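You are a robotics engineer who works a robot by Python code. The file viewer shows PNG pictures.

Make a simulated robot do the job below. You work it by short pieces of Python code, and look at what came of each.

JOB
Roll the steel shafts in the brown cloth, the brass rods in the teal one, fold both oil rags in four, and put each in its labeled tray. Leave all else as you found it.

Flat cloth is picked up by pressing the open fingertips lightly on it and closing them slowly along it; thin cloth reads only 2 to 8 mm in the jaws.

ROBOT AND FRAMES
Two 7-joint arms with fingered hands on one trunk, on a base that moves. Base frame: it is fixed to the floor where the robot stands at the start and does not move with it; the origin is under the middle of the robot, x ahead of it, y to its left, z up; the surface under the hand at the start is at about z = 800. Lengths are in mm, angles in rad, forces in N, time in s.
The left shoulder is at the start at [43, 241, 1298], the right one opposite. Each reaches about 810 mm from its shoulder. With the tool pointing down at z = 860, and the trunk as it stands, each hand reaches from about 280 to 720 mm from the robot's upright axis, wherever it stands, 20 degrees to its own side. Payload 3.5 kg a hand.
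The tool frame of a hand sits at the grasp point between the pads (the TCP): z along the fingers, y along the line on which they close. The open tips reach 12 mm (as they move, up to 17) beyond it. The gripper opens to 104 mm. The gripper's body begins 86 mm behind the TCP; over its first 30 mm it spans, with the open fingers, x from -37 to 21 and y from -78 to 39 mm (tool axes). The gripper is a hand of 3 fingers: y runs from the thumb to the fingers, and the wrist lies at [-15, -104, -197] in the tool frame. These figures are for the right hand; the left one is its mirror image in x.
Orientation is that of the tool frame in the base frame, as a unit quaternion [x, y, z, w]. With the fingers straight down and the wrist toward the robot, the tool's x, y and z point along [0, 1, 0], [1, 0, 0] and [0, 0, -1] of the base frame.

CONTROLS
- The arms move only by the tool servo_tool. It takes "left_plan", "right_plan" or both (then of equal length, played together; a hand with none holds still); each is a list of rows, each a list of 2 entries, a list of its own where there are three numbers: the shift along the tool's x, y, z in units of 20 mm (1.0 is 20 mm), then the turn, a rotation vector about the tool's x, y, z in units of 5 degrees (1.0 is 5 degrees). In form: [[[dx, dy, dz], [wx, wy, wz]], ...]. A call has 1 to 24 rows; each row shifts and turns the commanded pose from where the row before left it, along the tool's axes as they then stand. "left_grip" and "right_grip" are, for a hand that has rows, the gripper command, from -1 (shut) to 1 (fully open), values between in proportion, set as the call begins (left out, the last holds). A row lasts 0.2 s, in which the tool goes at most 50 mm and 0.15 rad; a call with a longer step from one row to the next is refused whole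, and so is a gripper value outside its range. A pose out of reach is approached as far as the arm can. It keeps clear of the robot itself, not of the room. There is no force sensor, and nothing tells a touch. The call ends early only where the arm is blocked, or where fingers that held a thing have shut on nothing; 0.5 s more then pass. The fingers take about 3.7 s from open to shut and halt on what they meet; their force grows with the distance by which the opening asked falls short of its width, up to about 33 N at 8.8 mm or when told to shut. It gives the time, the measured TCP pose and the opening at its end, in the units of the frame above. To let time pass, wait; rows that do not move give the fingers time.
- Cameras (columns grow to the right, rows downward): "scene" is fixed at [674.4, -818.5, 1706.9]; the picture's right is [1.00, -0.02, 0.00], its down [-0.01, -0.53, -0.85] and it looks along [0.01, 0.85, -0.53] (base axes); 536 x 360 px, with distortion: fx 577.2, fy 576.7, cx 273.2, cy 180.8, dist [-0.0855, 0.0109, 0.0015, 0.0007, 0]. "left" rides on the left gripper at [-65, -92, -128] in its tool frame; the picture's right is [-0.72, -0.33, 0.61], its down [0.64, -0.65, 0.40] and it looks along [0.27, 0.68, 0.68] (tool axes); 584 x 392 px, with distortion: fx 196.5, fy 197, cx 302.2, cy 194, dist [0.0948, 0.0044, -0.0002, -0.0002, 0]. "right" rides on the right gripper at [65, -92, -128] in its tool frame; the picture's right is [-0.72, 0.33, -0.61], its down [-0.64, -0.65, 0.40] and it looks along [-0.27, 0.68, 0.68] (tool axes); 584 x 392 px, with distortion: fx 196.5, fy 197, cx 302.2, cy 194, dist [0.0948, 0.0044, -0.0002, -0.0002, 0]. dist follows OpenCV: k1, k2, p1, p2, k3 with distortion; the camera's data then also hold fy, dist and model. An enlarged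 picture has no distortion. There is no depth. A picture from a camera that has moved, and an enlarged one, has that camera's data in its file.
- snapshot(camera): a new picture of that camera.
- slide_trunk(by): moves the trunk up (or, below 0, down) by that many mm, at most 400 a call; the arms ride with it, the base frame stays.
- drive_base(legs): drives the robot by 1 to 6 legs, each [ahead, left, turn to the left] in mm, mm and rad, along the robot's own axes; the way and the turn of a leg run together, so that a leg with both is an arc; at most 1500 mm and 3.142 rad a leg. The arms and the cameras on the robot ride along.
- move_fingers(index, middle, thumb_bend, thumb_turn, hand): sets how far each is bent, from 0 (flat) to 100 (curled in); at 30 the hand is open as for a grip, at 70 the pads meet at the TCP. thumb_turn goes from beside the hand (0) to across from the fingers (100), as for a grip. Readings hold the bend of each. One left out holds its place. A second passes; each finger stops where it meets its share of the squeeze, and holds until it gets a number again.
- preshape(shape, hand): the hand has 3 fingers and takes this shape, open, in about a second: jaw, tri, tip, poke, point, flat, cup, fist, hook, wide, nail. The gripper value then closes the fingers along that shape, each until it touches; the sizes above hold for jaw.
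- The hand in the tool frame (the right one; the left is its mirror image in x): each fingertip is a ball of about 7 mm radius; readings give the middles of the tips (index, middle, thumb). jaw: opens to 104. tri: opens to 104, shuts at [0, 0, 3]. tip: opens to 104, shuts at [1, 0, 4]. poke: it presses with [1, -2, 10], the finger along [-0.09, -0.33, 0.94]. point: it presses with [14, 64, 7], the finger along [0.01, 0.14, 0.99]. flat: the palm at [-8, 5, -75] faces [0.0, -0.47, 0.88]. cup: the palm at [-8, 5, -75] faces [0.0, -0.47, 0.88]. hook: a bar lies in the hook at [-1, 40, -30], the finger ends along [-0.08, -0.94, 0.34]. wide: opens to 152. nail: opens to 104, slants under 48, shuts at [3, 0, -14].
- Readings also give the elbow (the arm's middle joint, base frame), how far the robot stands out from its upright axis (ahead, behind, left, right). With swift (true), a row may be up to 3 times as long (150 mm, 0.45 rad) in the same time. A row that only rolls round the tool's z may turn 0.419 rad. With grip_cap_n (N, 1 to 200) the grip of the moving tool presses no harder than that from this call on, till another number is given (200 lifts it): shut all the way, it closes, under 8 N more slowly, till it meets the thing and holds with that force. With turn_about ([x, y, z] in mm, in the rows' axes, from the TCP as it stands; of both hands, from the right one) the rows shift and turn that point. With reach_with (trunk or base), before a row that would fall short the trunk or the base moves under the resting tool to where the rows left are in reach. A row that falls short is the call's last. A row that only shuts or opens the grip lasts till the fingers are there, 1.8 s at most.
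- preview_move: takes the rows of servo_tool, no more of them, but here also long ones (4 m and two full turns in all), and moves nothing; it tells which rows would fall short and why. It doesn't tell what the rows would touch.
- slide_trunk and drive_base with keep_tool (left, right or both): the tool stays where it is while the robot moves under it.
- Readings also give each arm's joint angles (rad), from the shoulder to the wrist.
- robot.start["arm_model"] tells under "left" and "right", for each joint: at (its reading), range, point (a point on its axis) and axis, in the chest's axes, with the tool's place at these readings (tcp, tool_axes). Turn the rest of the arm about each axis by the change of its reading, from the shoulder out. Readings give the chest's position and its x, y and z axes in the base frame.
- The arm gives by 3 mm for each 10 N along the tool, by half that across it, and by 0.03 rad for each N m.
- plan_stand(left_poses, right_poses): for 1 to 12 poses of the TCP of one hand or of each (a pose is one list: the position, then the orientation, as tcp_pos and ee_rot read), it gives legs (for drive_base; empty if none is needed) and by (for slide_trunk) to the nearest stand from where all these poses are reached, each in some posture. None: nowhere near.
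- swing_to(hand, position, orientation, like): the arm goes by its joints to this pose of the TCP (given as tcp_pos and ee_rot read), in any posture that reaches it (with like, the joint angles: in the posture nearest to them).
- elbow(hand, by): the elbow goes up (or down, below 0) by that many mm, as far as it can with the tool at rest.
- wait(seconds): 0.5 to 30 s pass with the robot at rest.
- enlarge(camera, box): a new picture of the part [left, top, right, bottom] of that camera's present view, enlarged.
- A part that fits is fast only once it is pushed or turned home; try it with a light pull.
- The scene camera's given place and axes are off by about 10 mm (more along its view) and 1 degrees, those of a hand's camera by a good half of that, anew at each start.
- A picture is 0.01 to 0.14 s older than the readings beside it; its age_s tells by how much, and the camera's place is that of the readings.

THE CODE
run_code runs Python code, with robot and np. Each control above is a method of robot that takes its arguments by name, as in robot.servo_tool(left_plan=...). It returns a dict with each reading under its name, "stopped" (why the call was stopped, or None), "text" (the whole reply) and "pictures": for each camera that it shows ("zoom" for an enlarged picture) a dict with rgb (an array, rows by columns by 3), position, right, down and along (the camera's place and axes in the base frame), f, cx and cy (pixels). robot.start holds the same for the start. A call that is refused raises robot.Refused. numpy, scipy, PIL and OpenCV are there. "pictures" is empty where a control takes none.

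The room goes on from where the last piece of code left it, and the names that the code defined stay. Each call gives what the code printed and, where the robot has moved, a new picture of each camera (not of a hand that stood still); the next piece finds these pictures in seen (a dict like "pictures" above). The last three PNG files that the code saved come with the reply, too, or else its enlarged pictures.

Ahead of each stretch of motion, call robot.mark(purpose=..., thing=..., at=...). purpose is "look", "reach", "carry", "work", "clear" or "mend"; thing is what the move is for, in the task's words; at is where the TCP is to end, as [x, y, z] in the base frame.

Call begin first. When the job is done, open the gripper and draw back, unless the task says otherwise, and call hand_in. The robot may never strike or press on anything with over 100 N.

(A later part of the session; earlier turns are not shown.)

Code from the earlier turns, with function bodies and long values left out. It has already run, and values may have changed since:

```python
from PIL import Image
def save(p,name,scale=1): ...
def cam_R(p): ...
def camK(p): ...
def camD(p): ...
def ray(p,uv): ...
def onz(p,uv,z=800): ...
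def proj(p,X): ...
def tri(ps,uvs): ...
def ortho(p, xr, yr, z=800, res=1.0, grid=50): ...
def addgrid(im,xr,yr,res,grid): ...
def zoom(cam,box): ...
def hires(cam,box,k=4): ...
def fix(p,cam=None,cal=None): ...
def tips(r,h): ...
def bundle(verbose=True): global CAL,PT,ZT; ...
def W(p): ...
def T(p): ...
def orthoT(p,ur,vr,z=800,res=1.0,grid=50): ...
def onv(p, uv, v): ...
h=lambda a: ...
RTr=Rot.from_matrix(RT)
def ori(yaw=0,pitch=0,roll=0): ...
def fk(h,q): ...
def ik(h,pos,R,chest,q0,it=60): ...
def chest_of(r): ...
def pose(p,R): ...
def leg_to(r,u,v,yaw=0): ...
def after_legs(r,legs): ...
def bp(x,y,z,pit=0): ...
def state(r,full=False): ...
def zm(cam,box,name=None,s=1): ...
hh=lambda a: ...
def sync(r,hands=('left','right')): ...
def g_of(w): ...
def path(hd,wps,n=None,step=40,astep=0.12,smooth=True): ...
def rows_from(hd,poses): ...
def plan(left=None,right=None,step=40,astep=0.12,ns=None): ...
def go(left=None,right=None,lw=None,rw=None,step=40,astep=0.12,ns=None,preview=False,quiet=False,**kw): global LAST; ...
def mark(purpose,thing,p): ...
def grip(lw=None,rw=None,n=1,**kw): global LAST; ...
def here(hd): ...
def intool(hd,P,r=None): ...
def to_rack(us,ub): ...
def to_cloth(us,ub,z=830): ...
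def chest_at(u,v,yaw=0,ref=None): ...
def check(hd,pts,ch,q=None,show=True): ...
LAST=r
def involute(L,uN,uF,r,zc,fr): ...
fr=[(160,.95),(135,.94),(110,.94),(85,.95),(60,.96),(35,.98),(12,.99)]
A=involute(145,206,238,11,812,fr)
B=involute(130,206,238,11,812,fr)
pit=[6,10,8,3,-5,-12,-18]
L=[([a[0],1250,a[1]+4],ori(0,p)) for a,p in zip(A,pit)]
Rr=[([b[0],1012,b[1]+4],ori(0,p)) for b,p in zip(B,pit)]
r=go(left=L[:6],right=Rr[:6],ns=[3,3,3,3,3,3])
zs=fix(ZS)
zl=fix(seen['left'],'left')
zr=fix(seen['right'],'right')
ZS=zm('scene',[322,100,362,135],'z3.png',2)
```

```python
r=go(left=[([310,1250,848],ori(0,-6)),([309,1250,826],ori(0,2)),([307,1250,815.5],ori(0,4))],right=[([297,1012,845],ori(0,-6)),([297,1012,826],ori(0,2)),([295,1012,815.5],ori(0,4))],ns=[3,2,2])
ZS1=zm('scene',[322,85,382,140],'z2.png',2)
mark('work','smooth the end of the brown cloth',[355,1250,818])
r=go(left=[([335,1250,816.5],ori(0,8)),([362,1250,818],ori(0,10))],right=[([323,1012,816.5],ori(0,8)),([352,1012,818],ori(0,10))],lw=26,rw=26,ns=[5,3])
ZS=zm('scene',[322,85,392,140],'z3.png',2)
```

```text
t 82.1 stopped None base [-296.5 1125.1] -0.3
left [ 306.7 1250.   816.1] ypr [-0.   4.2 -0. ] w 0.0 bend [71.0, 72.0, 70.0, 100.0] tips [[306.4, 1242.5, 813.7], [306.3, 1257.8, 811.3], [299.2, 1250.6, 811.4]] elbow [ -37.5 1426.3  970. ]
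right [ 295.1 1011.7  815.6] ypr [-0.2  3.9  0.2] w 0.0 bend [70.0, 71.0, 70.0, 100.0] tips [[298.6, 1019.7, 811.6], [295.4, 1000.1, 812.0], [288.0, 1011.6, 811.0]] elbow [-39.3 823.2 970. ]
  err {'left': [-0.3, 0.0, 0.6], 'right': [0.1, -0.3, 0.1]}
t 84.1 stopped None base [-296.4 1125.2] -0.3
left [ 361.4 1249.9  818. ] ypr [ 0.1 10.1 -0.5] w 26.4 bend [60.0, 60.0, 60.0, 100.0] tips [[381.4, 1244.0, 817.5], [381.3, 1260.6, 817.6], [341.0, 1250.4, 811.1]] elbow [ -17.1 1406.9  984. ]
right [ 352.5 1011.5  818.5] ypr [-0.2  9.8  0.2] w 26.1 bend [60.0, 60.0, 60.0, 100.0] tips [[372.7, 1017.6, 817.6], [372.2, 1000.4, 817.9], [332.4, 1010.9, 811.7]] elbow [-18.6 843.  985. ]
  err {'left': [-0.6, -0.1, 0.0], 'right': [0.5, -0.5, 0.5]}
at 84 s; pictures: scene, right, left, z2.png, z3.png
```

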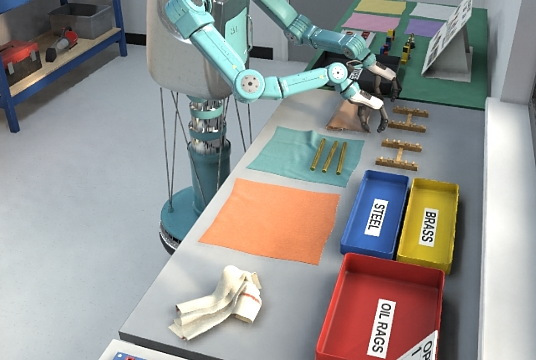

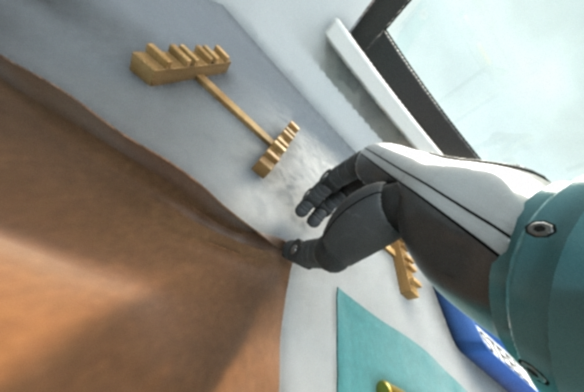

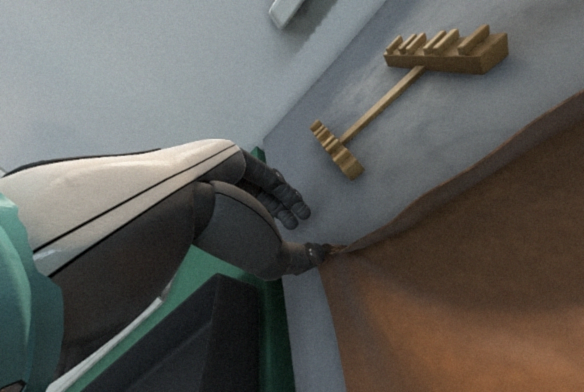

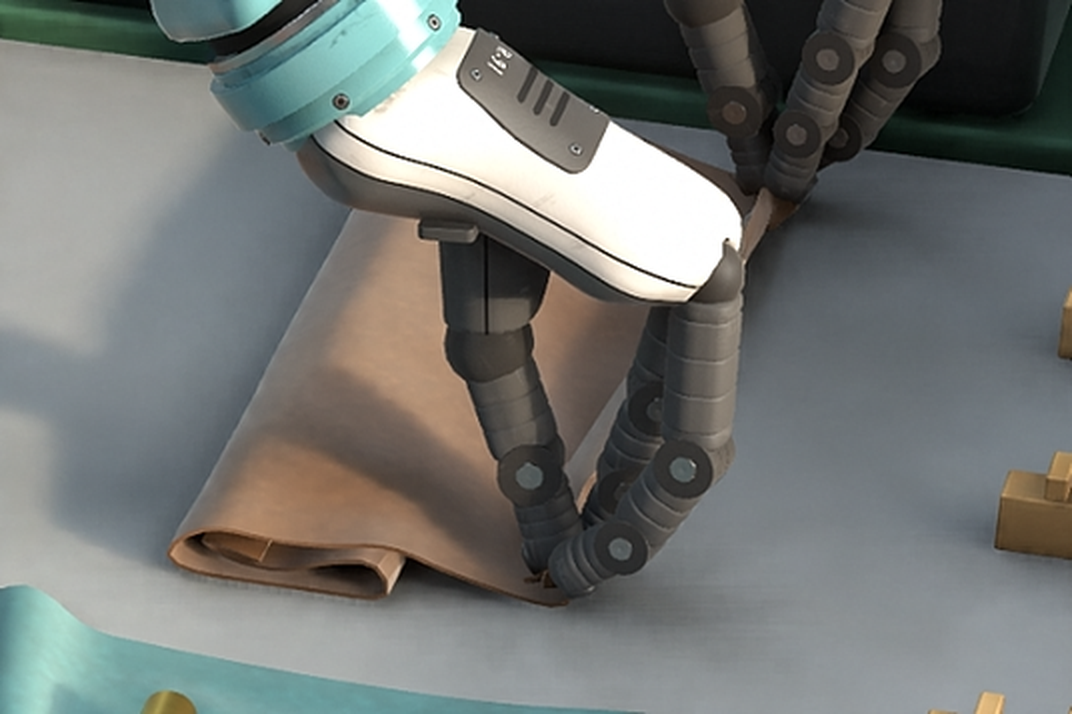

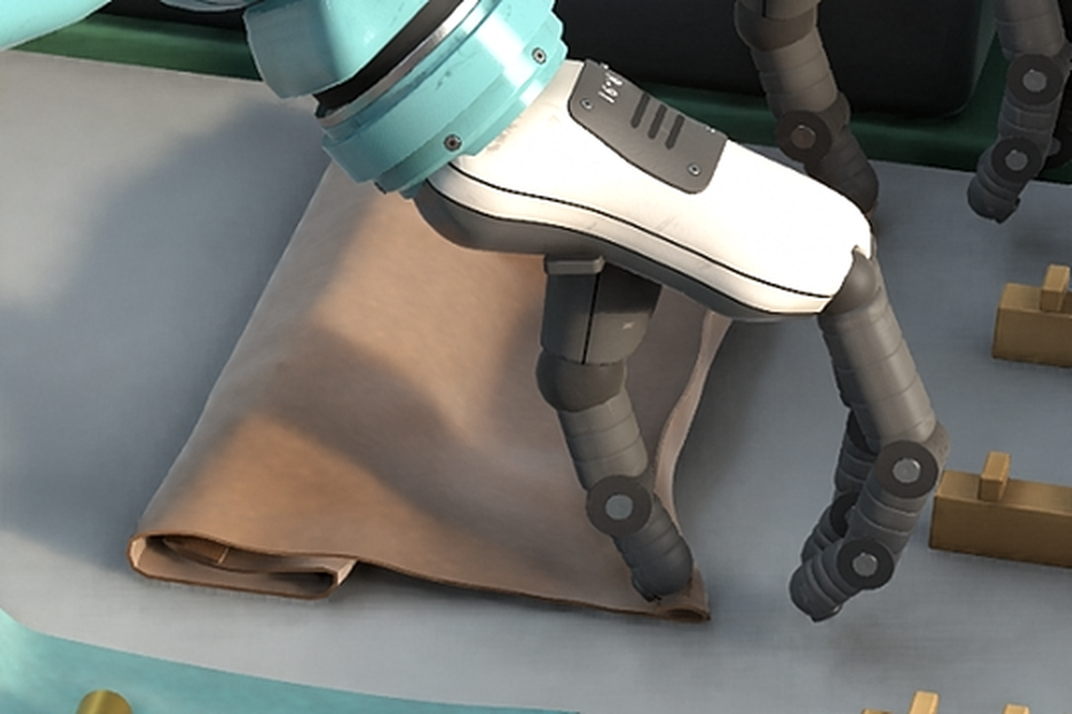

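```python
mark('reach','top of the brown roll',[187,1210,829])
l0,r0=here('left'),here('right')
r=go(left=[(l0+[9,0,1],None),(l0+[12,0,22],None)],right=[(r0+[11,0,1],None),(r0+[14,0,22],None)],ns=[1,1],quiet=True)
oL=ori(0,0,-8);oR=ori(0,0,8)
print('left z axis',RTr.inv().apply(oL.apply([0,0,1])))
r=go(left=[([330,1240,862],ori(0,6,-2)),([230,1214,862],oL),([188,1206,846],oL)],right=[([325,1022,862],ori(0,6,2)),([230,1046,862],oR),([188,1054,846],oR)],lw=90,rw=90,ns=[3,5,4])
ZS=zm('scene',[300,75,392,140],'z3.png',2)
```

```text
left z axis [-0.  -0.1 -1. ]
t 88.1 stopped None base [-296.5 1125.1] -0.3
left [ 187.8 1206.7  845.8] ypr [-0.   0.3 -8.2] w 90.9 bend [35.0, 35.0, 35.0, 98.0] tips [[239.8, 1199.6, 842.9], [239.3, 1217.4, 839.8], [134.9, 1206.7, 842.8]] elbow [ -90.1 1447.4  940. ]
right [ 188.4 1053.4  846. ] ypr [-0.1  0.2  8.3] w 91.2 bend [35.0, 36.0, 35.0, 98.0] tips [[240.5, 1060.2, 842.9], [240.7, 1043.3, 840.2], [135.9, 1053.8, 842.3]] elbow [-83.5 807.1 943. ]
  err {'left': [-0.2, 0.7, -0.2], 'right': [0.4, -0.6, 0.0]}
at 88 s; pictures: scene, right, left, z3.png
```

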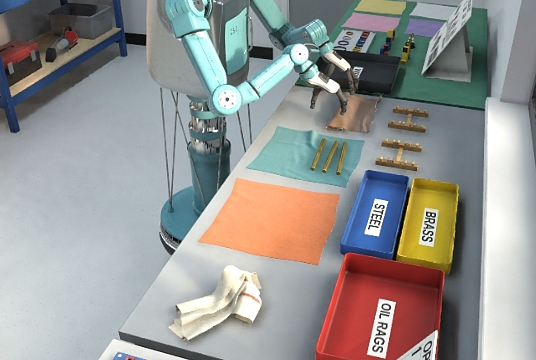

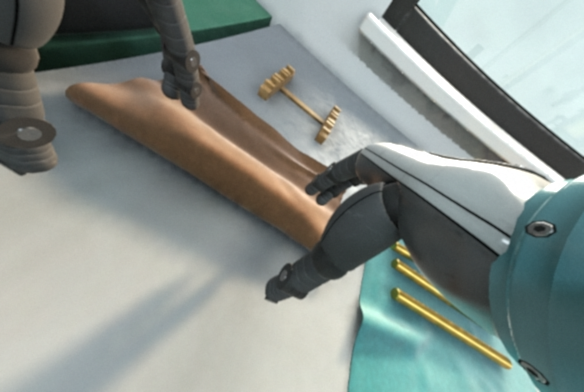

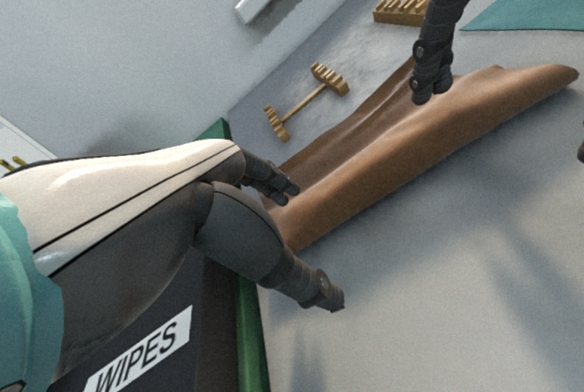

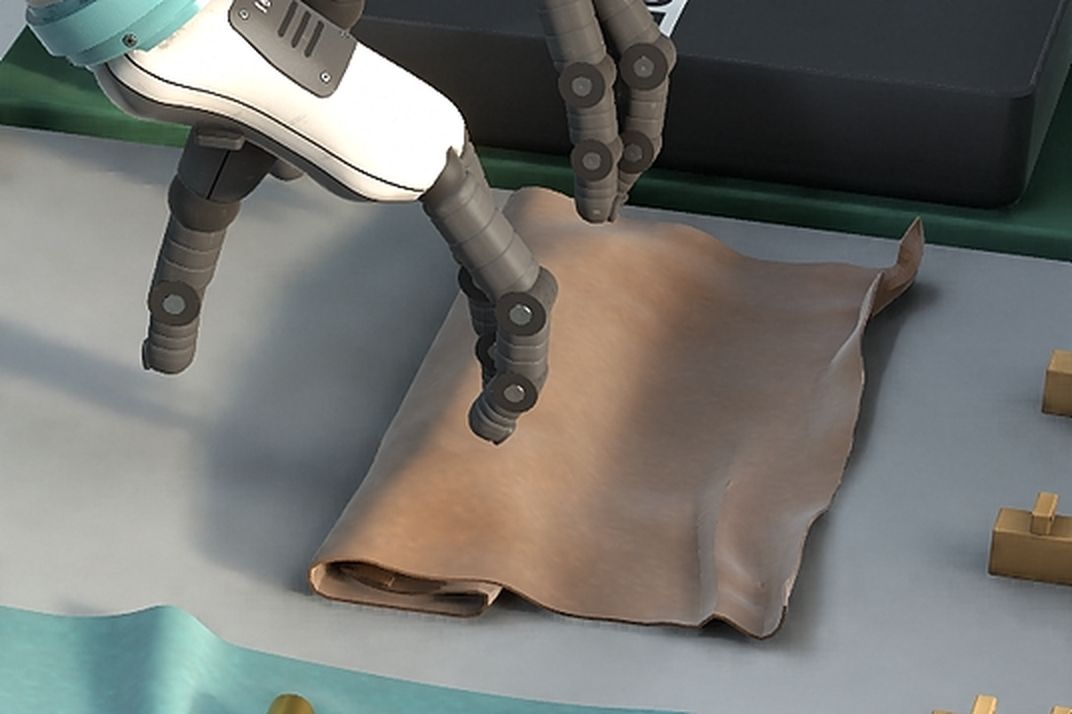

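```python
oL=ori(0,7,-8);oR=ori(0,7,8)
mark('work','roll the steel shafts in the brown cloth',[110,1205,822])
r=go(left=[([181,1205,832],oL),([180,1205,822],None)],right=[([181,1055,832],oR),([180,1055,822],None)],lw=104,rw=104,ns=[2,2])
ZS1=zm('scene',[300,75,392,140],'z2.png',2)
r=go(left=[([145,1205,822],None)],right=[([145,1055,822],None)],ns=[6])
ZS=zm('scene',[300,75,392,140],'z3.png',2)
```

```text
t 89.4 stopped None base [-296.5 1125.1] -0.3
left [ 180.  1205.3  822.5] ypr [ 0.   7.4 -8.3] w 99.0 bend [30.0, 30.0, 33.0, 98.0] tips [[237.4, 1198.9, 828.1], [240.3, 1216.0, 824.9], [121.0, 1205.2, 812.8]] elbow [-121.5 1455.7  928. ]
right [ 180.6 1054.8  822.9] ypr [-0.2  7.3  8.3] w 98.1 bend [31.0, 30.0, 33.0, 97.0] tips [[237.7, 1060.6, 826.9], [240.8, 1044.5, 825.3], [121.3, 1055.4, 813.3]] elbow [-112.8  797.   931. ]
  err {'left': [-0.0, 0.3, 0.5], 'right': [0.6, -0.2, 0.9]}
t 91.1 stopped None base [-296.4 1125.2] -0.3
left [ 144.7 1206.   821.7] ypr [-0.   7.3 -8.3] w 103.2 bend [30.0, 30.0, 30.0, 97.0] tips [[202.1, 1199.5, 827.3], [203.1, 1216.5, 823.2], [85.7, 1205.9, 811.6]] elbow [-145.6 1464.3  922. ]
right [ 145.8 1054.6  822.1] ypr [-0.2  7.2  8.3] w 98.1 bend [31.0, 30.0, 33.0, 97.0] tips [[202.9, 1060.5, 825.9], [205.4, 1043.6, 823.1], [86.4, 1055.2, 812.6]] elbow [-135.9  790.2  925. ]
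  err {'left': [-0.3, 1.0, -0.3], 'right': [0.8, -0.4, 0.1]}
at 91 s; pictures: scene, right, left, z2.png, z3.png
```

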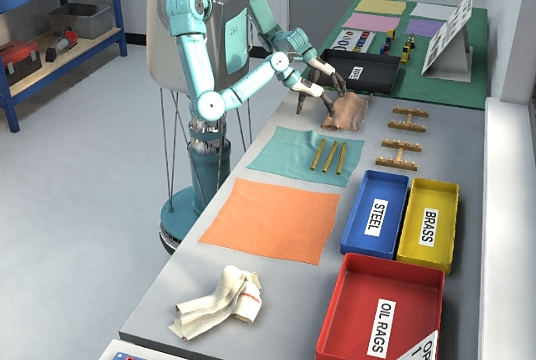

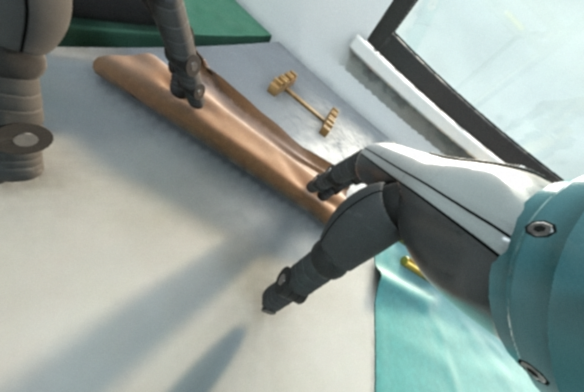

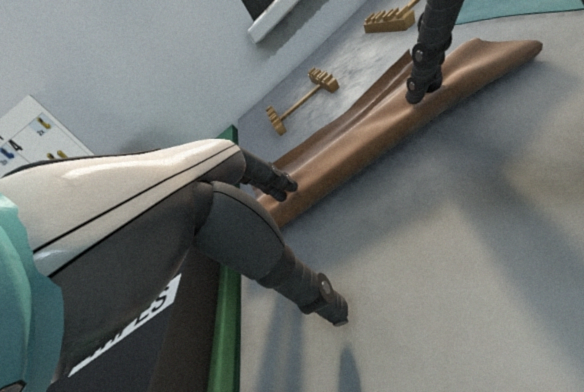

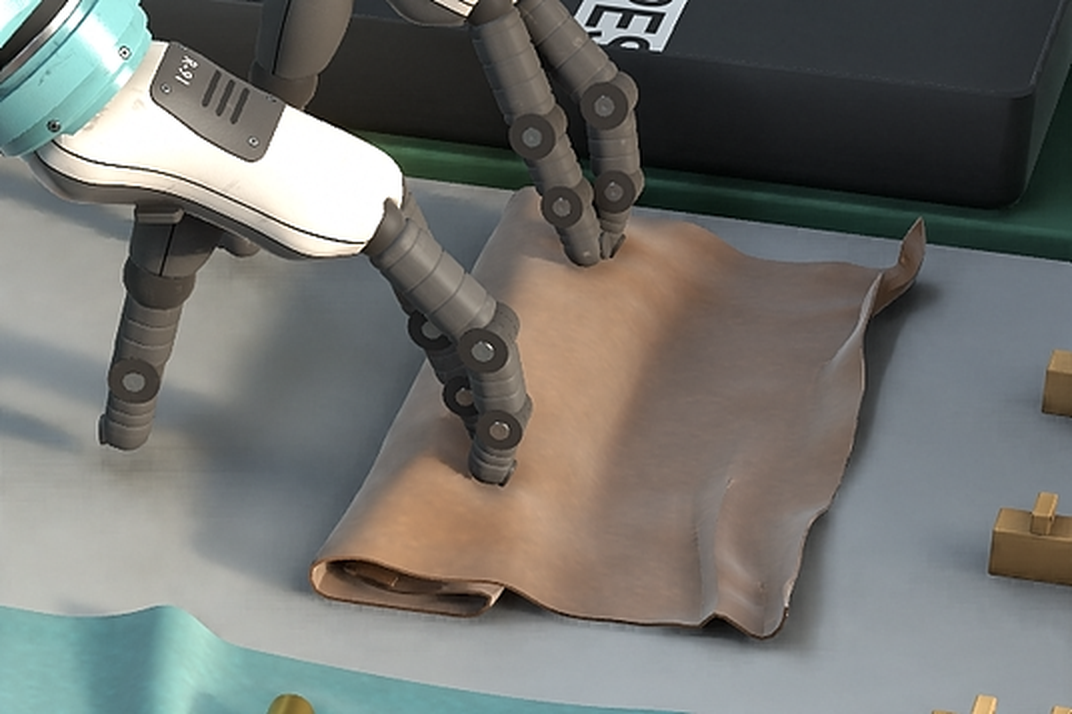

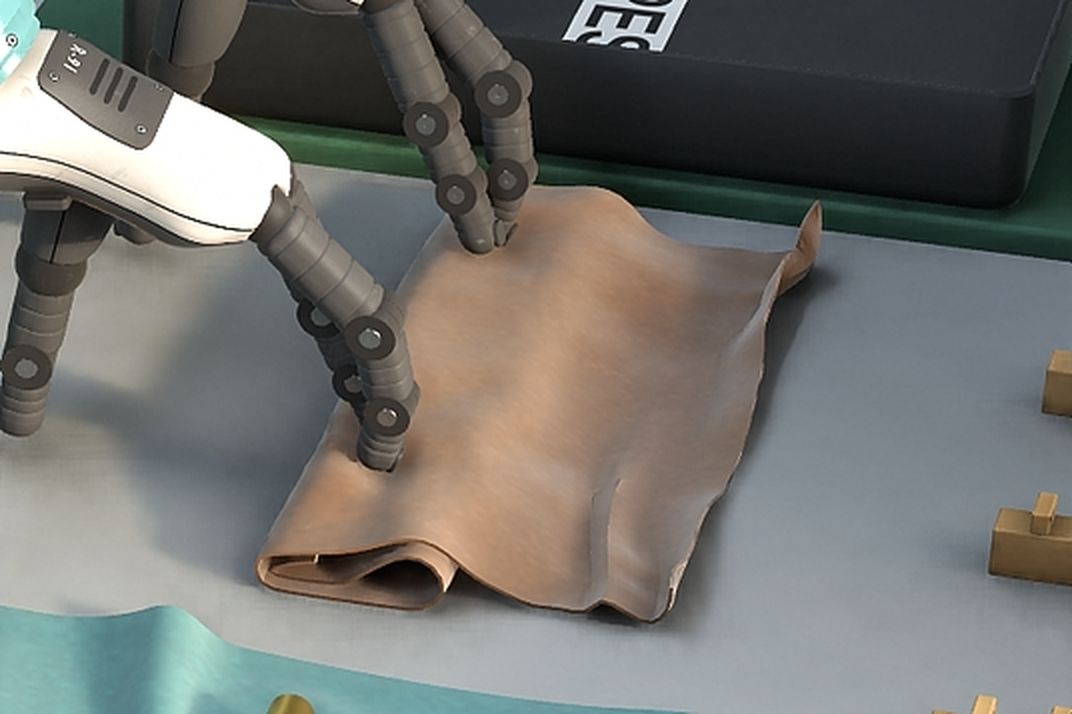

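```python
r=go(left=[([138,1205,821],None),([112,1205,821],None)],right=[([138,1055,821],None),([112,1055,821],None)],ns=[1,5])
ZS=zm('scene',[300,75,392,140],'z3.png',2)
ZS1=zm('scene',[312,105,347,135],'z2.png',2)
```

```text
t 93.0 stopped None base [-296.5 1125.1] -0.3
left [ 111.3 1205.7  820.5] ypr [ 0.1  7.3 -8.3] w 103.2 bend [30.0, 30.0, 30.0, 97.0] tips [[168.7, 1199.4, 826.1], [169.6, 1216.3, 821.9], [52.3, 1205.4, 810.4]] elbow [-166.2 1472.1  920. ]
right [ 111.9 1055.4  820.8] ypr [-0.2  7.   8.3] w 97.5 bend [31.0, 31.0, 33.0, 97.0] tips [[169.0, 1061.3, 824.4], [170.3, 1045.3, 822.9], [52.5, 1056.0, 811.5]] elbow [-155.4  782.5  922. ]
  err {'left': [-0.7, 0.7, -0.5], 'right': [-0.1, 0.4, -0.2]}
at 94 s; pictures: scene, right, left, z3.png, z2.png
```

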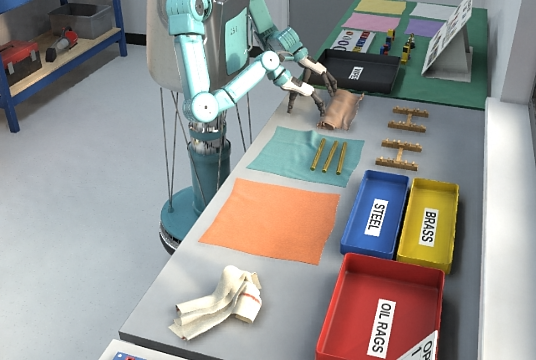

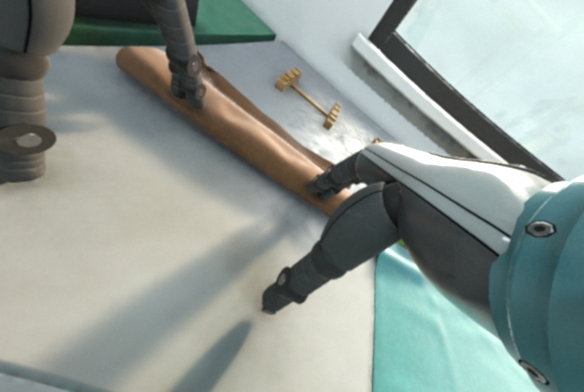

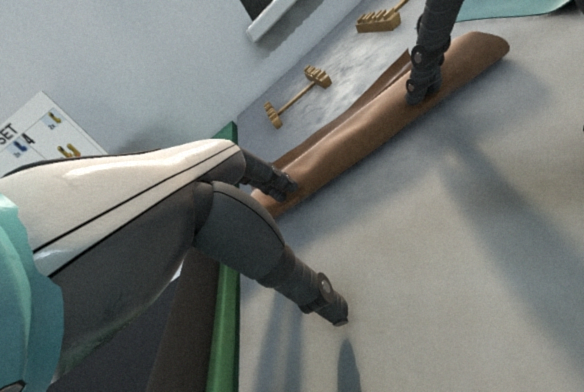

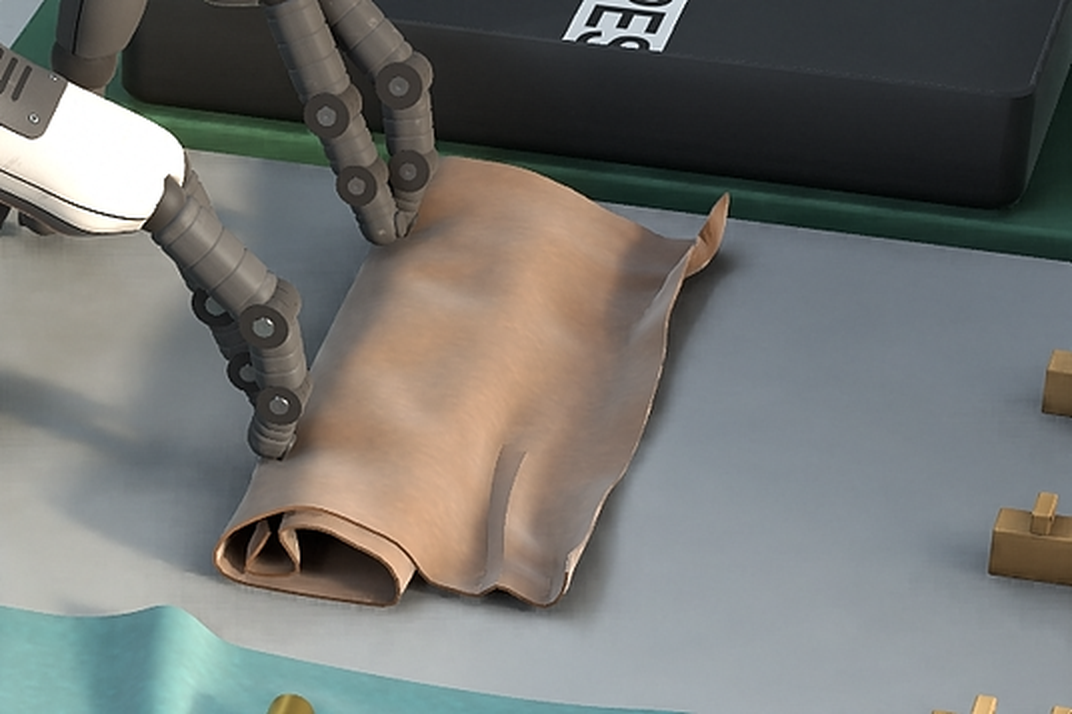

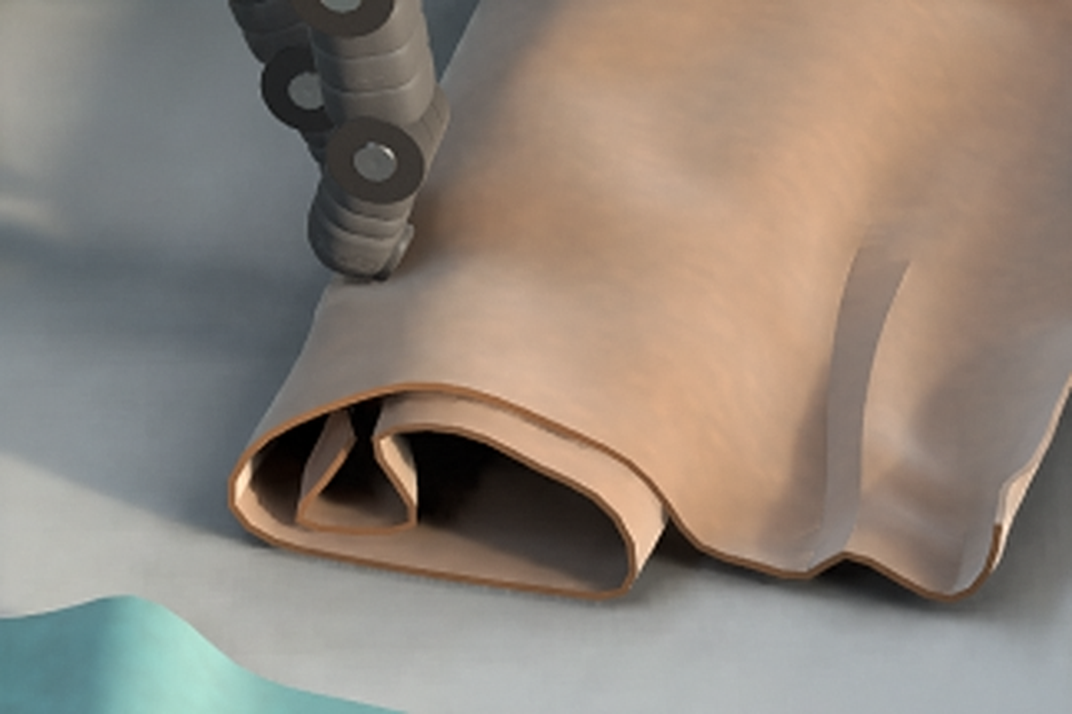

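```python
mark('clear','brown roll',[130,1215,870])
r=go(left=[([110,1206,836],None),([150,1232,880],ori(0,2,0))],right=[([110,1054,836],None),([150,1024,880],ori(0,2,0))],lw=30,rw=30,ns=[1,3],quiet=True)
mark('reach','far edge of the teal cloth',[324,923,810])
r=robot.drive_base(legs=[leg_to(LAST,-295,808,0)]); LAST=r; sync(r)
r=go(left=[([300,923,856],ori(0,0)),([320,923,835],ori(0,-1.5))],right=[([296,692,856],ori(0,0)),([315,692,835],ori(0,-1.5))],ns=[5,2])
zl=fix(seen['left'],'left') if 0 else fix(r['pictures']['left'],'left');zr=fix(r['pictures']['right'],'right')
Image.fromarray(np.hstack([orthoT(zl,(150,420),(640,980),801,0.5),orthoT(zr,(150,420),(640,980),801,0.5)])).save('o1.png')
ZS=zm('scene',[240,85,400,200],'z3.png',2)
```

```text
t 100.8 stopped None base [-297.6  806.1] -0.2
left [319.2 923.5 835.1] ypr [ 0.1 -1.4 -0.2] w 28.2 bend [59.0, 59.0, 59.0, 100.0] tips [[341.0, 917.5, 831.8], [341.4, 934.7, 830.7], [295.9, 923.1, 832.8]] elbow [ -14.2 1083.4  984. ]
right [314.2 692.8 835.6] ypr [-0.1 -1.5 -0.1] w 30.6 bend [59.0, 59.0, 58.0, 100.0] tips [[335.7, 698.7, 830.7], [335.8, 682.0, 831.3], [291.3, 693.6, 833.1]] elbow [-14.5 525.2 987. ]
  err {'left': [-0.8, 0.5, 0.1], 'right': [-0.8, 0.8, 0.6]}
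Traceback (most recent call last):
  File "code48", line 7, in <module>
    zl=fix(seen['left'],'left') if 0 else fix(r['pictures']['left'],'left');zr=fix(r['pictures']['right'],'right')
                                              ~~~~~~~~~~~~~^^^^^^^^
KeyError: 'left'
at 101 s; pictures: scene, right, left
```

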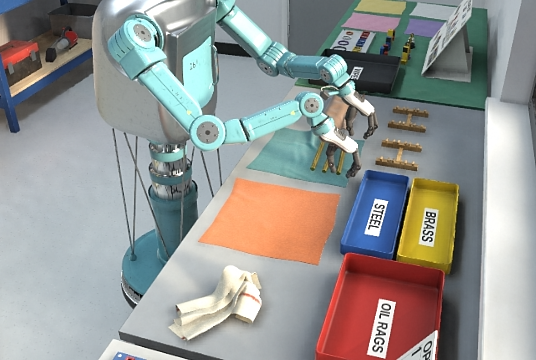

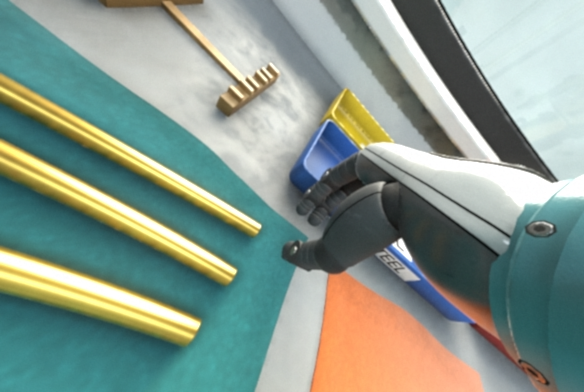

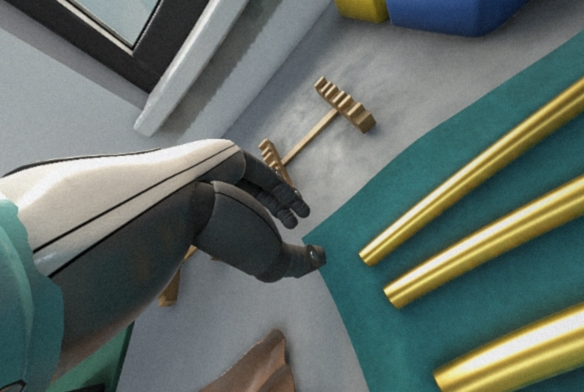

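```python
def snap(cam):
    p=robot.snapshot(camera=cam)['pictures'][cam]; return fix(p,cam)
zl=fix(seen['left'],'left');zr=fix(seen['right'],'right')
Image.fromarray(np.hstack([orthoT(zl,(200,420),(800,1000),801,0.35,grid=20),orthoT(zr,(200,420),(620,820),801,0.35,grid=20)])).save('o1.png')
print(T(onz(zl,[(364,259),(390,297),(445,386)],808)),T(onz(zr,[(257,229),(231,276),(189,333)],808)))
```

```text
[[283.5 898.4 808. ]
 [255.4 897.1 808. ]
 [215.7 897.9 808. ]] [[301.5 721.6 808. ]
 [258.9 719.4 808. ]
 [222.5 722.9 808. ]]
at 101 s; pictures: o1.png
```

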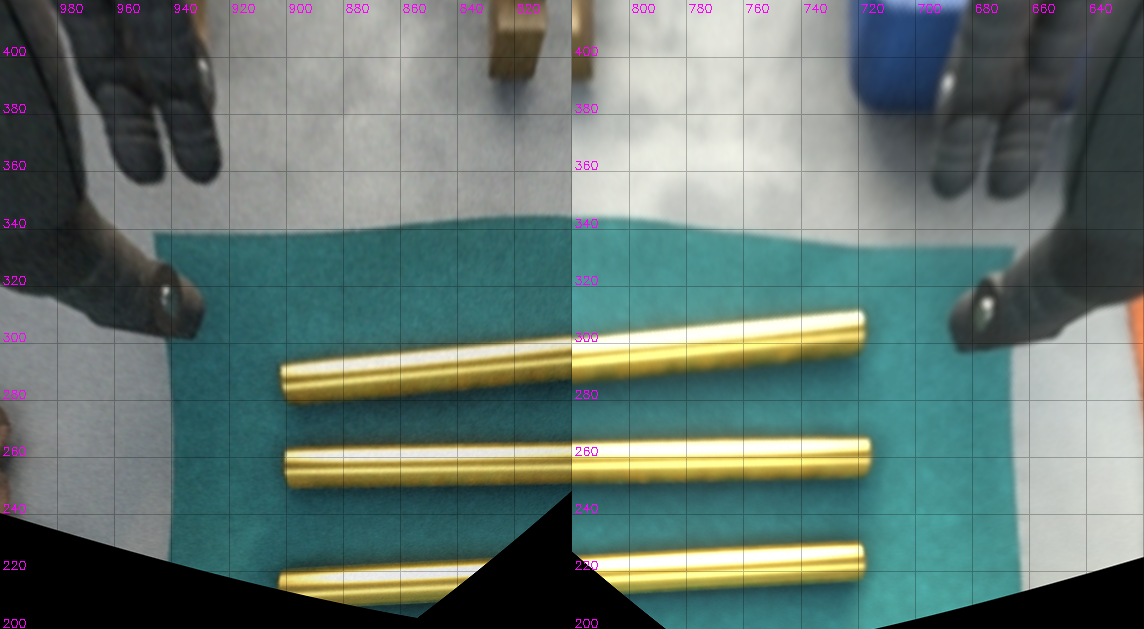

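```python
r=go(left=[([324.5,922,820],None),([324.5,922,809.8],None)],right=[([320.5,689,820],None),([320.5,689,809.8],None)],ns=[1,2])
mark('work','pinch the far edge of the teal cloth',[310,922,810])
l0,r0=here('left'),here('right')
r=go(left=[(l0+[-13,0,0],None),(l0+[-13,0,0],None)],right=[(r0+[-13,0,0],None),(r0+[-13,0,0],None)],lw=0,rw=0,ns=[6,3])
print(r['left_fingertips'],r['right_fingertips'])
ZS=zm('scene',[290,105,390,200],'z3.png',2)
ZL=zm('left',[220,140,400,300],'z1.png',2); ZR=zm('right',[210,140,390,300],'z2.png',2)
```

```text
t 101.7 stopped None base [-297.6  806.1] -0.2
left [324.8 922.2 812.3] ypr [ 0.1 -1.3 -0.2] w 28.2 bend [59.0, 59.0, 59.0, 100.0] tips [[346.1, 915.6, 807.7], [345.7, 933.1, 808.3], [301.6, 921.9, 809.9]] elbow [ -15.4 1077.7  982. ]
right [320.5 689.9 812.4] ypr [-0.1 -1.3 -0.1] w 30.9 bend [59.0, 59.0, 58.0, 100.0] tips [[342.0, 695.8, 807.6], [342.1, 679.1, 808.1], [297.6, 690.6, 809.8]] elbow [-16.2 529.9 985. ]
  err {'left': [0.3, 0.2, 2.5], 'right': [-0.0, 0.9, 2.6]}
t 103.9 stopped None base [-297.6  806.1] -0.2
left [311.  922.1 812.7] ypr [ 0.1 -1.2 -0.3] w 0.0 bend [70.0, 71.0, 70.0, 100.0] tips [[314.0, 914.7, 809.0], [312.8, 929.3, 807.3], [301.9, 920.8, 809.0]] elbow [ -22.8 1086.8  977. ]
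right [307.8 690.6 813. ] ypr [-0.1 -1.1 -0. ] w 0.0 bend [70.0, 71.0, 70.0, 100.0] tips [[311.7, 697.3, 808.6], [309.0, 679.5, 808.1], [299.5, 690.4, 809.3]] elbow [-22.7 521.3 980. ]
  err {'left': [-0.5, 0.1, 2.9], 'right': [0.3, 1.6, 3.2]}
[[-7.3, 3.0, 3.7], [7.3, 1.9, 5.3], [-1.2, -9.0, 3.9]] [[6.7, 4.0, 4.3], [-11.1, 1.4, 4.9], [-0.2, -8.2, 3.9]]
at 105 s; pictures: scene, right, left, z3.png, z1.png, z2.png
```

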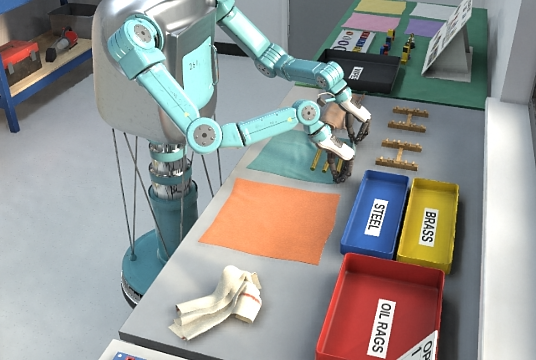

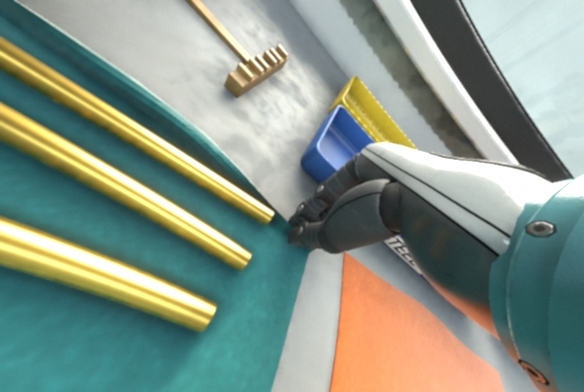

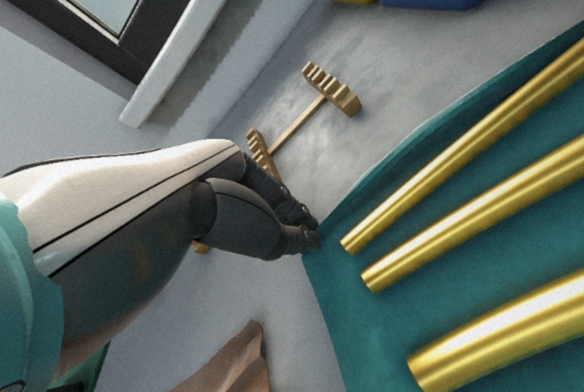

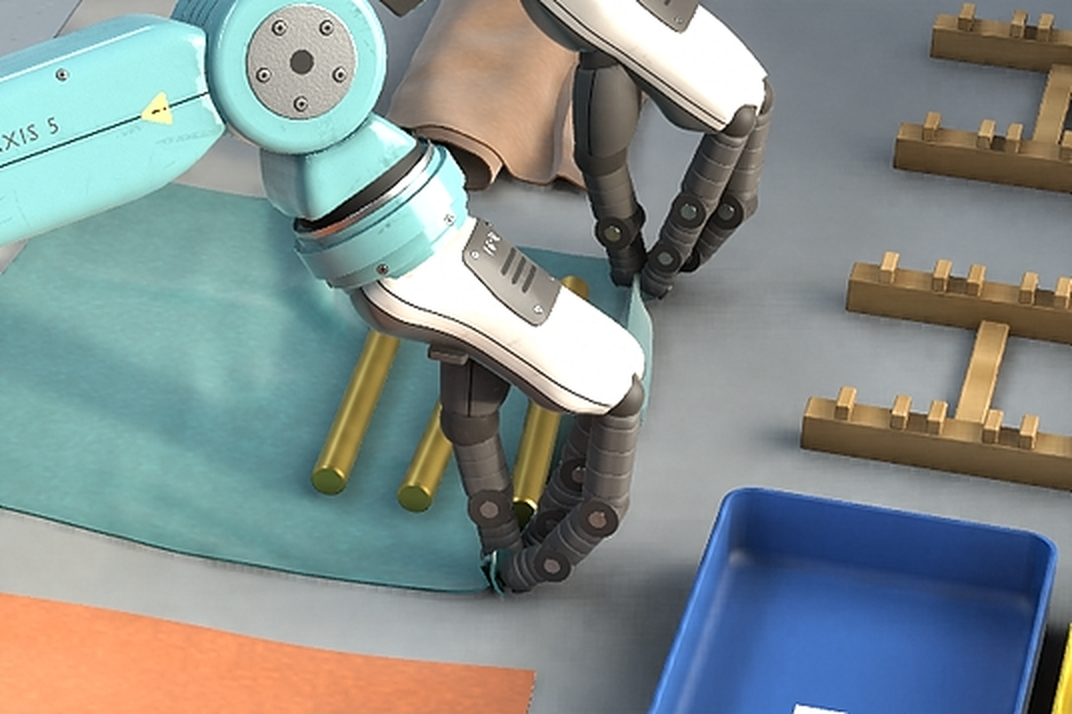

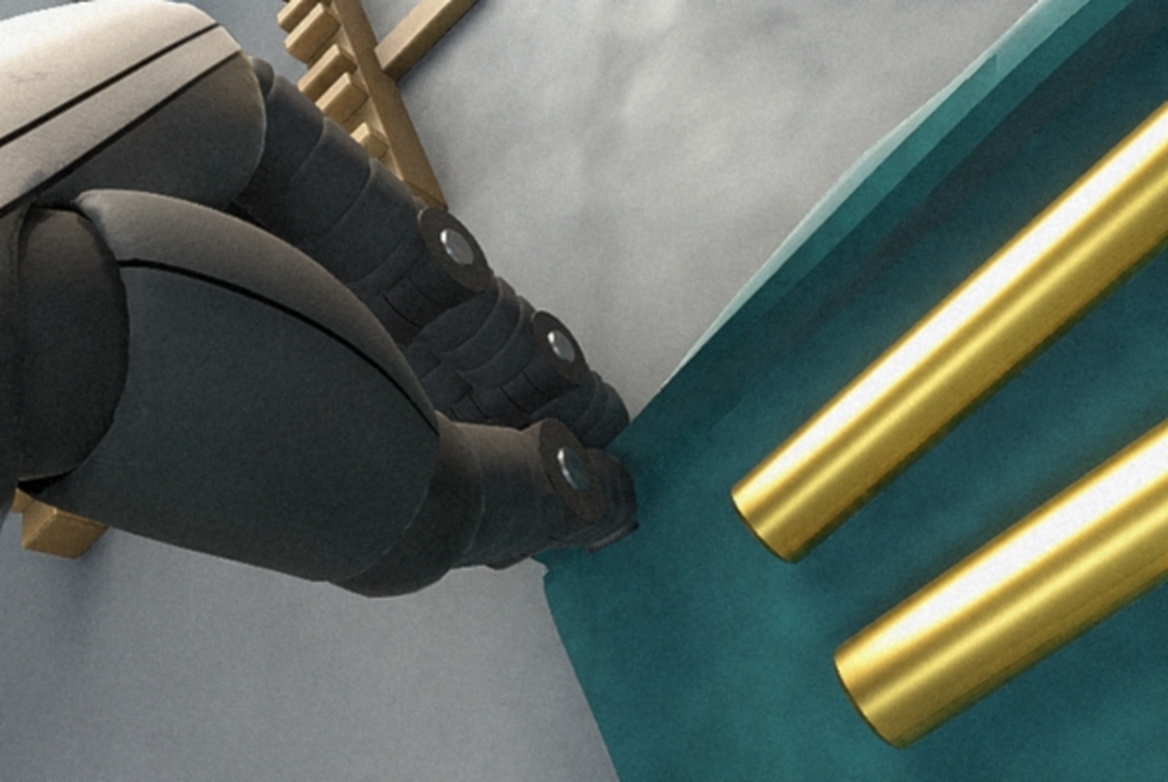

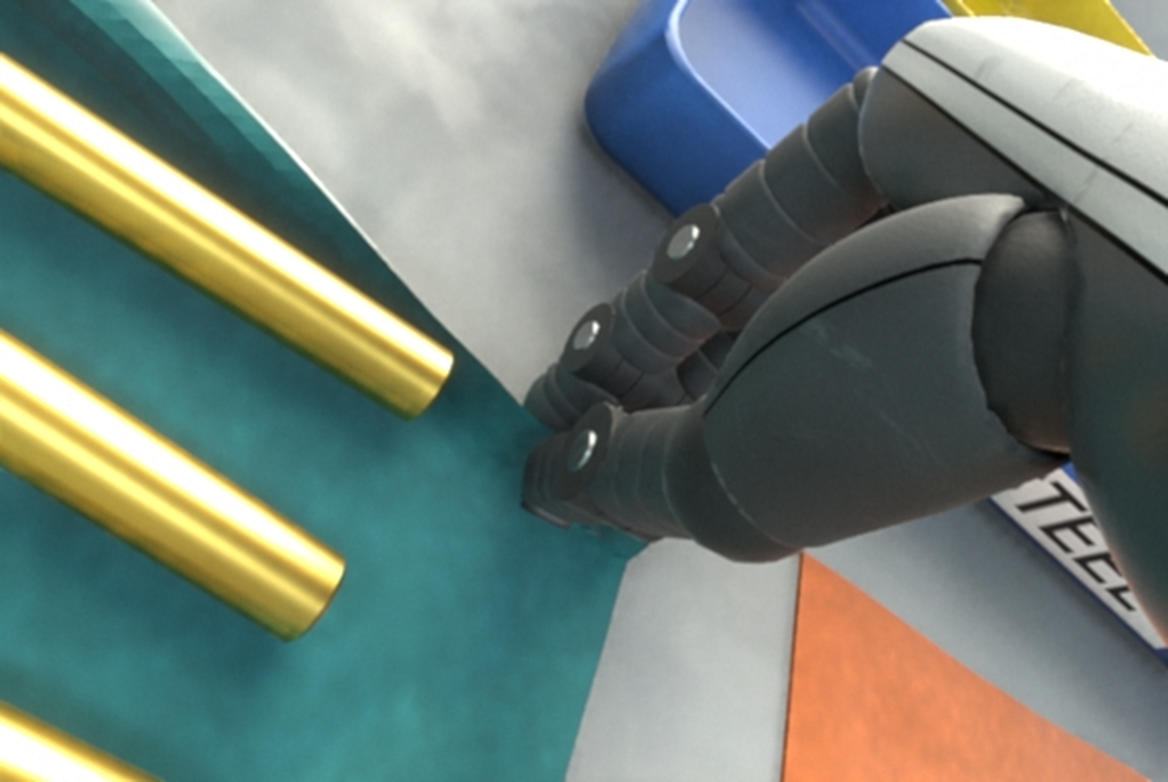

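```python
mark('work','roll the far edge of the teal cloth over the brass rods',[195,922,828])
r=go(left=[([309,922,822],ori(0,3)),([294,921.5,833],ori(0,12)),([266,921.5,835],ori(0,22)),([230,921.5,833],ori(0,33)),([198,921.5,828],ori(0,42))],
     right=[([306,690,822],ori(0,3)),([293,690.5,833],ori(0,12)),([267,690.5,835],ori(0,22)),([233,690.5,833],ori(0,33)),([203,690.5,828],ori(0,42))],ns=[3,4,5,6,6])
ZS=zm('scene',[285,120,365,185],'z3.png',2)
ZL=zm('left',[290,60,584,290],'z1.png',2); ZR=zm('right',[0,10,330,270],'z2.png',2)
```

```text
t 110.7 stopped None base [-297.6  806.1] -0.2
left [197.3 921.8 827.8] ypr [-0.1 41.8  0.1] w 0.0 bend [70.0, 71.0, 70.0, 100.0] tips [[202.0, 914.5, 827.0], [200.0, 928.6, 825.4], [193.2, 920.6, 818.9]] elbow [-204.7 1139.7  910. ]
right [202.3 691.8 828.4] ypr [ 0.3 41.8 -0.2] w 0.0 bend [70.0, 71.0, 70.0, 100.0] tips [[206.4, 699.0, 827.7], [205.7, 681.7, 824.5], [198.8, 691.5, 820.0]] elbow [-193.4  467.2  912. ]
  err {'left': [-0.7, 0.3, -0.2], 'right': [-0.7, 1.3, 0.4]}
at 112 s; pictures: scene, right, left, z3.png, z1.png, z2.png
```

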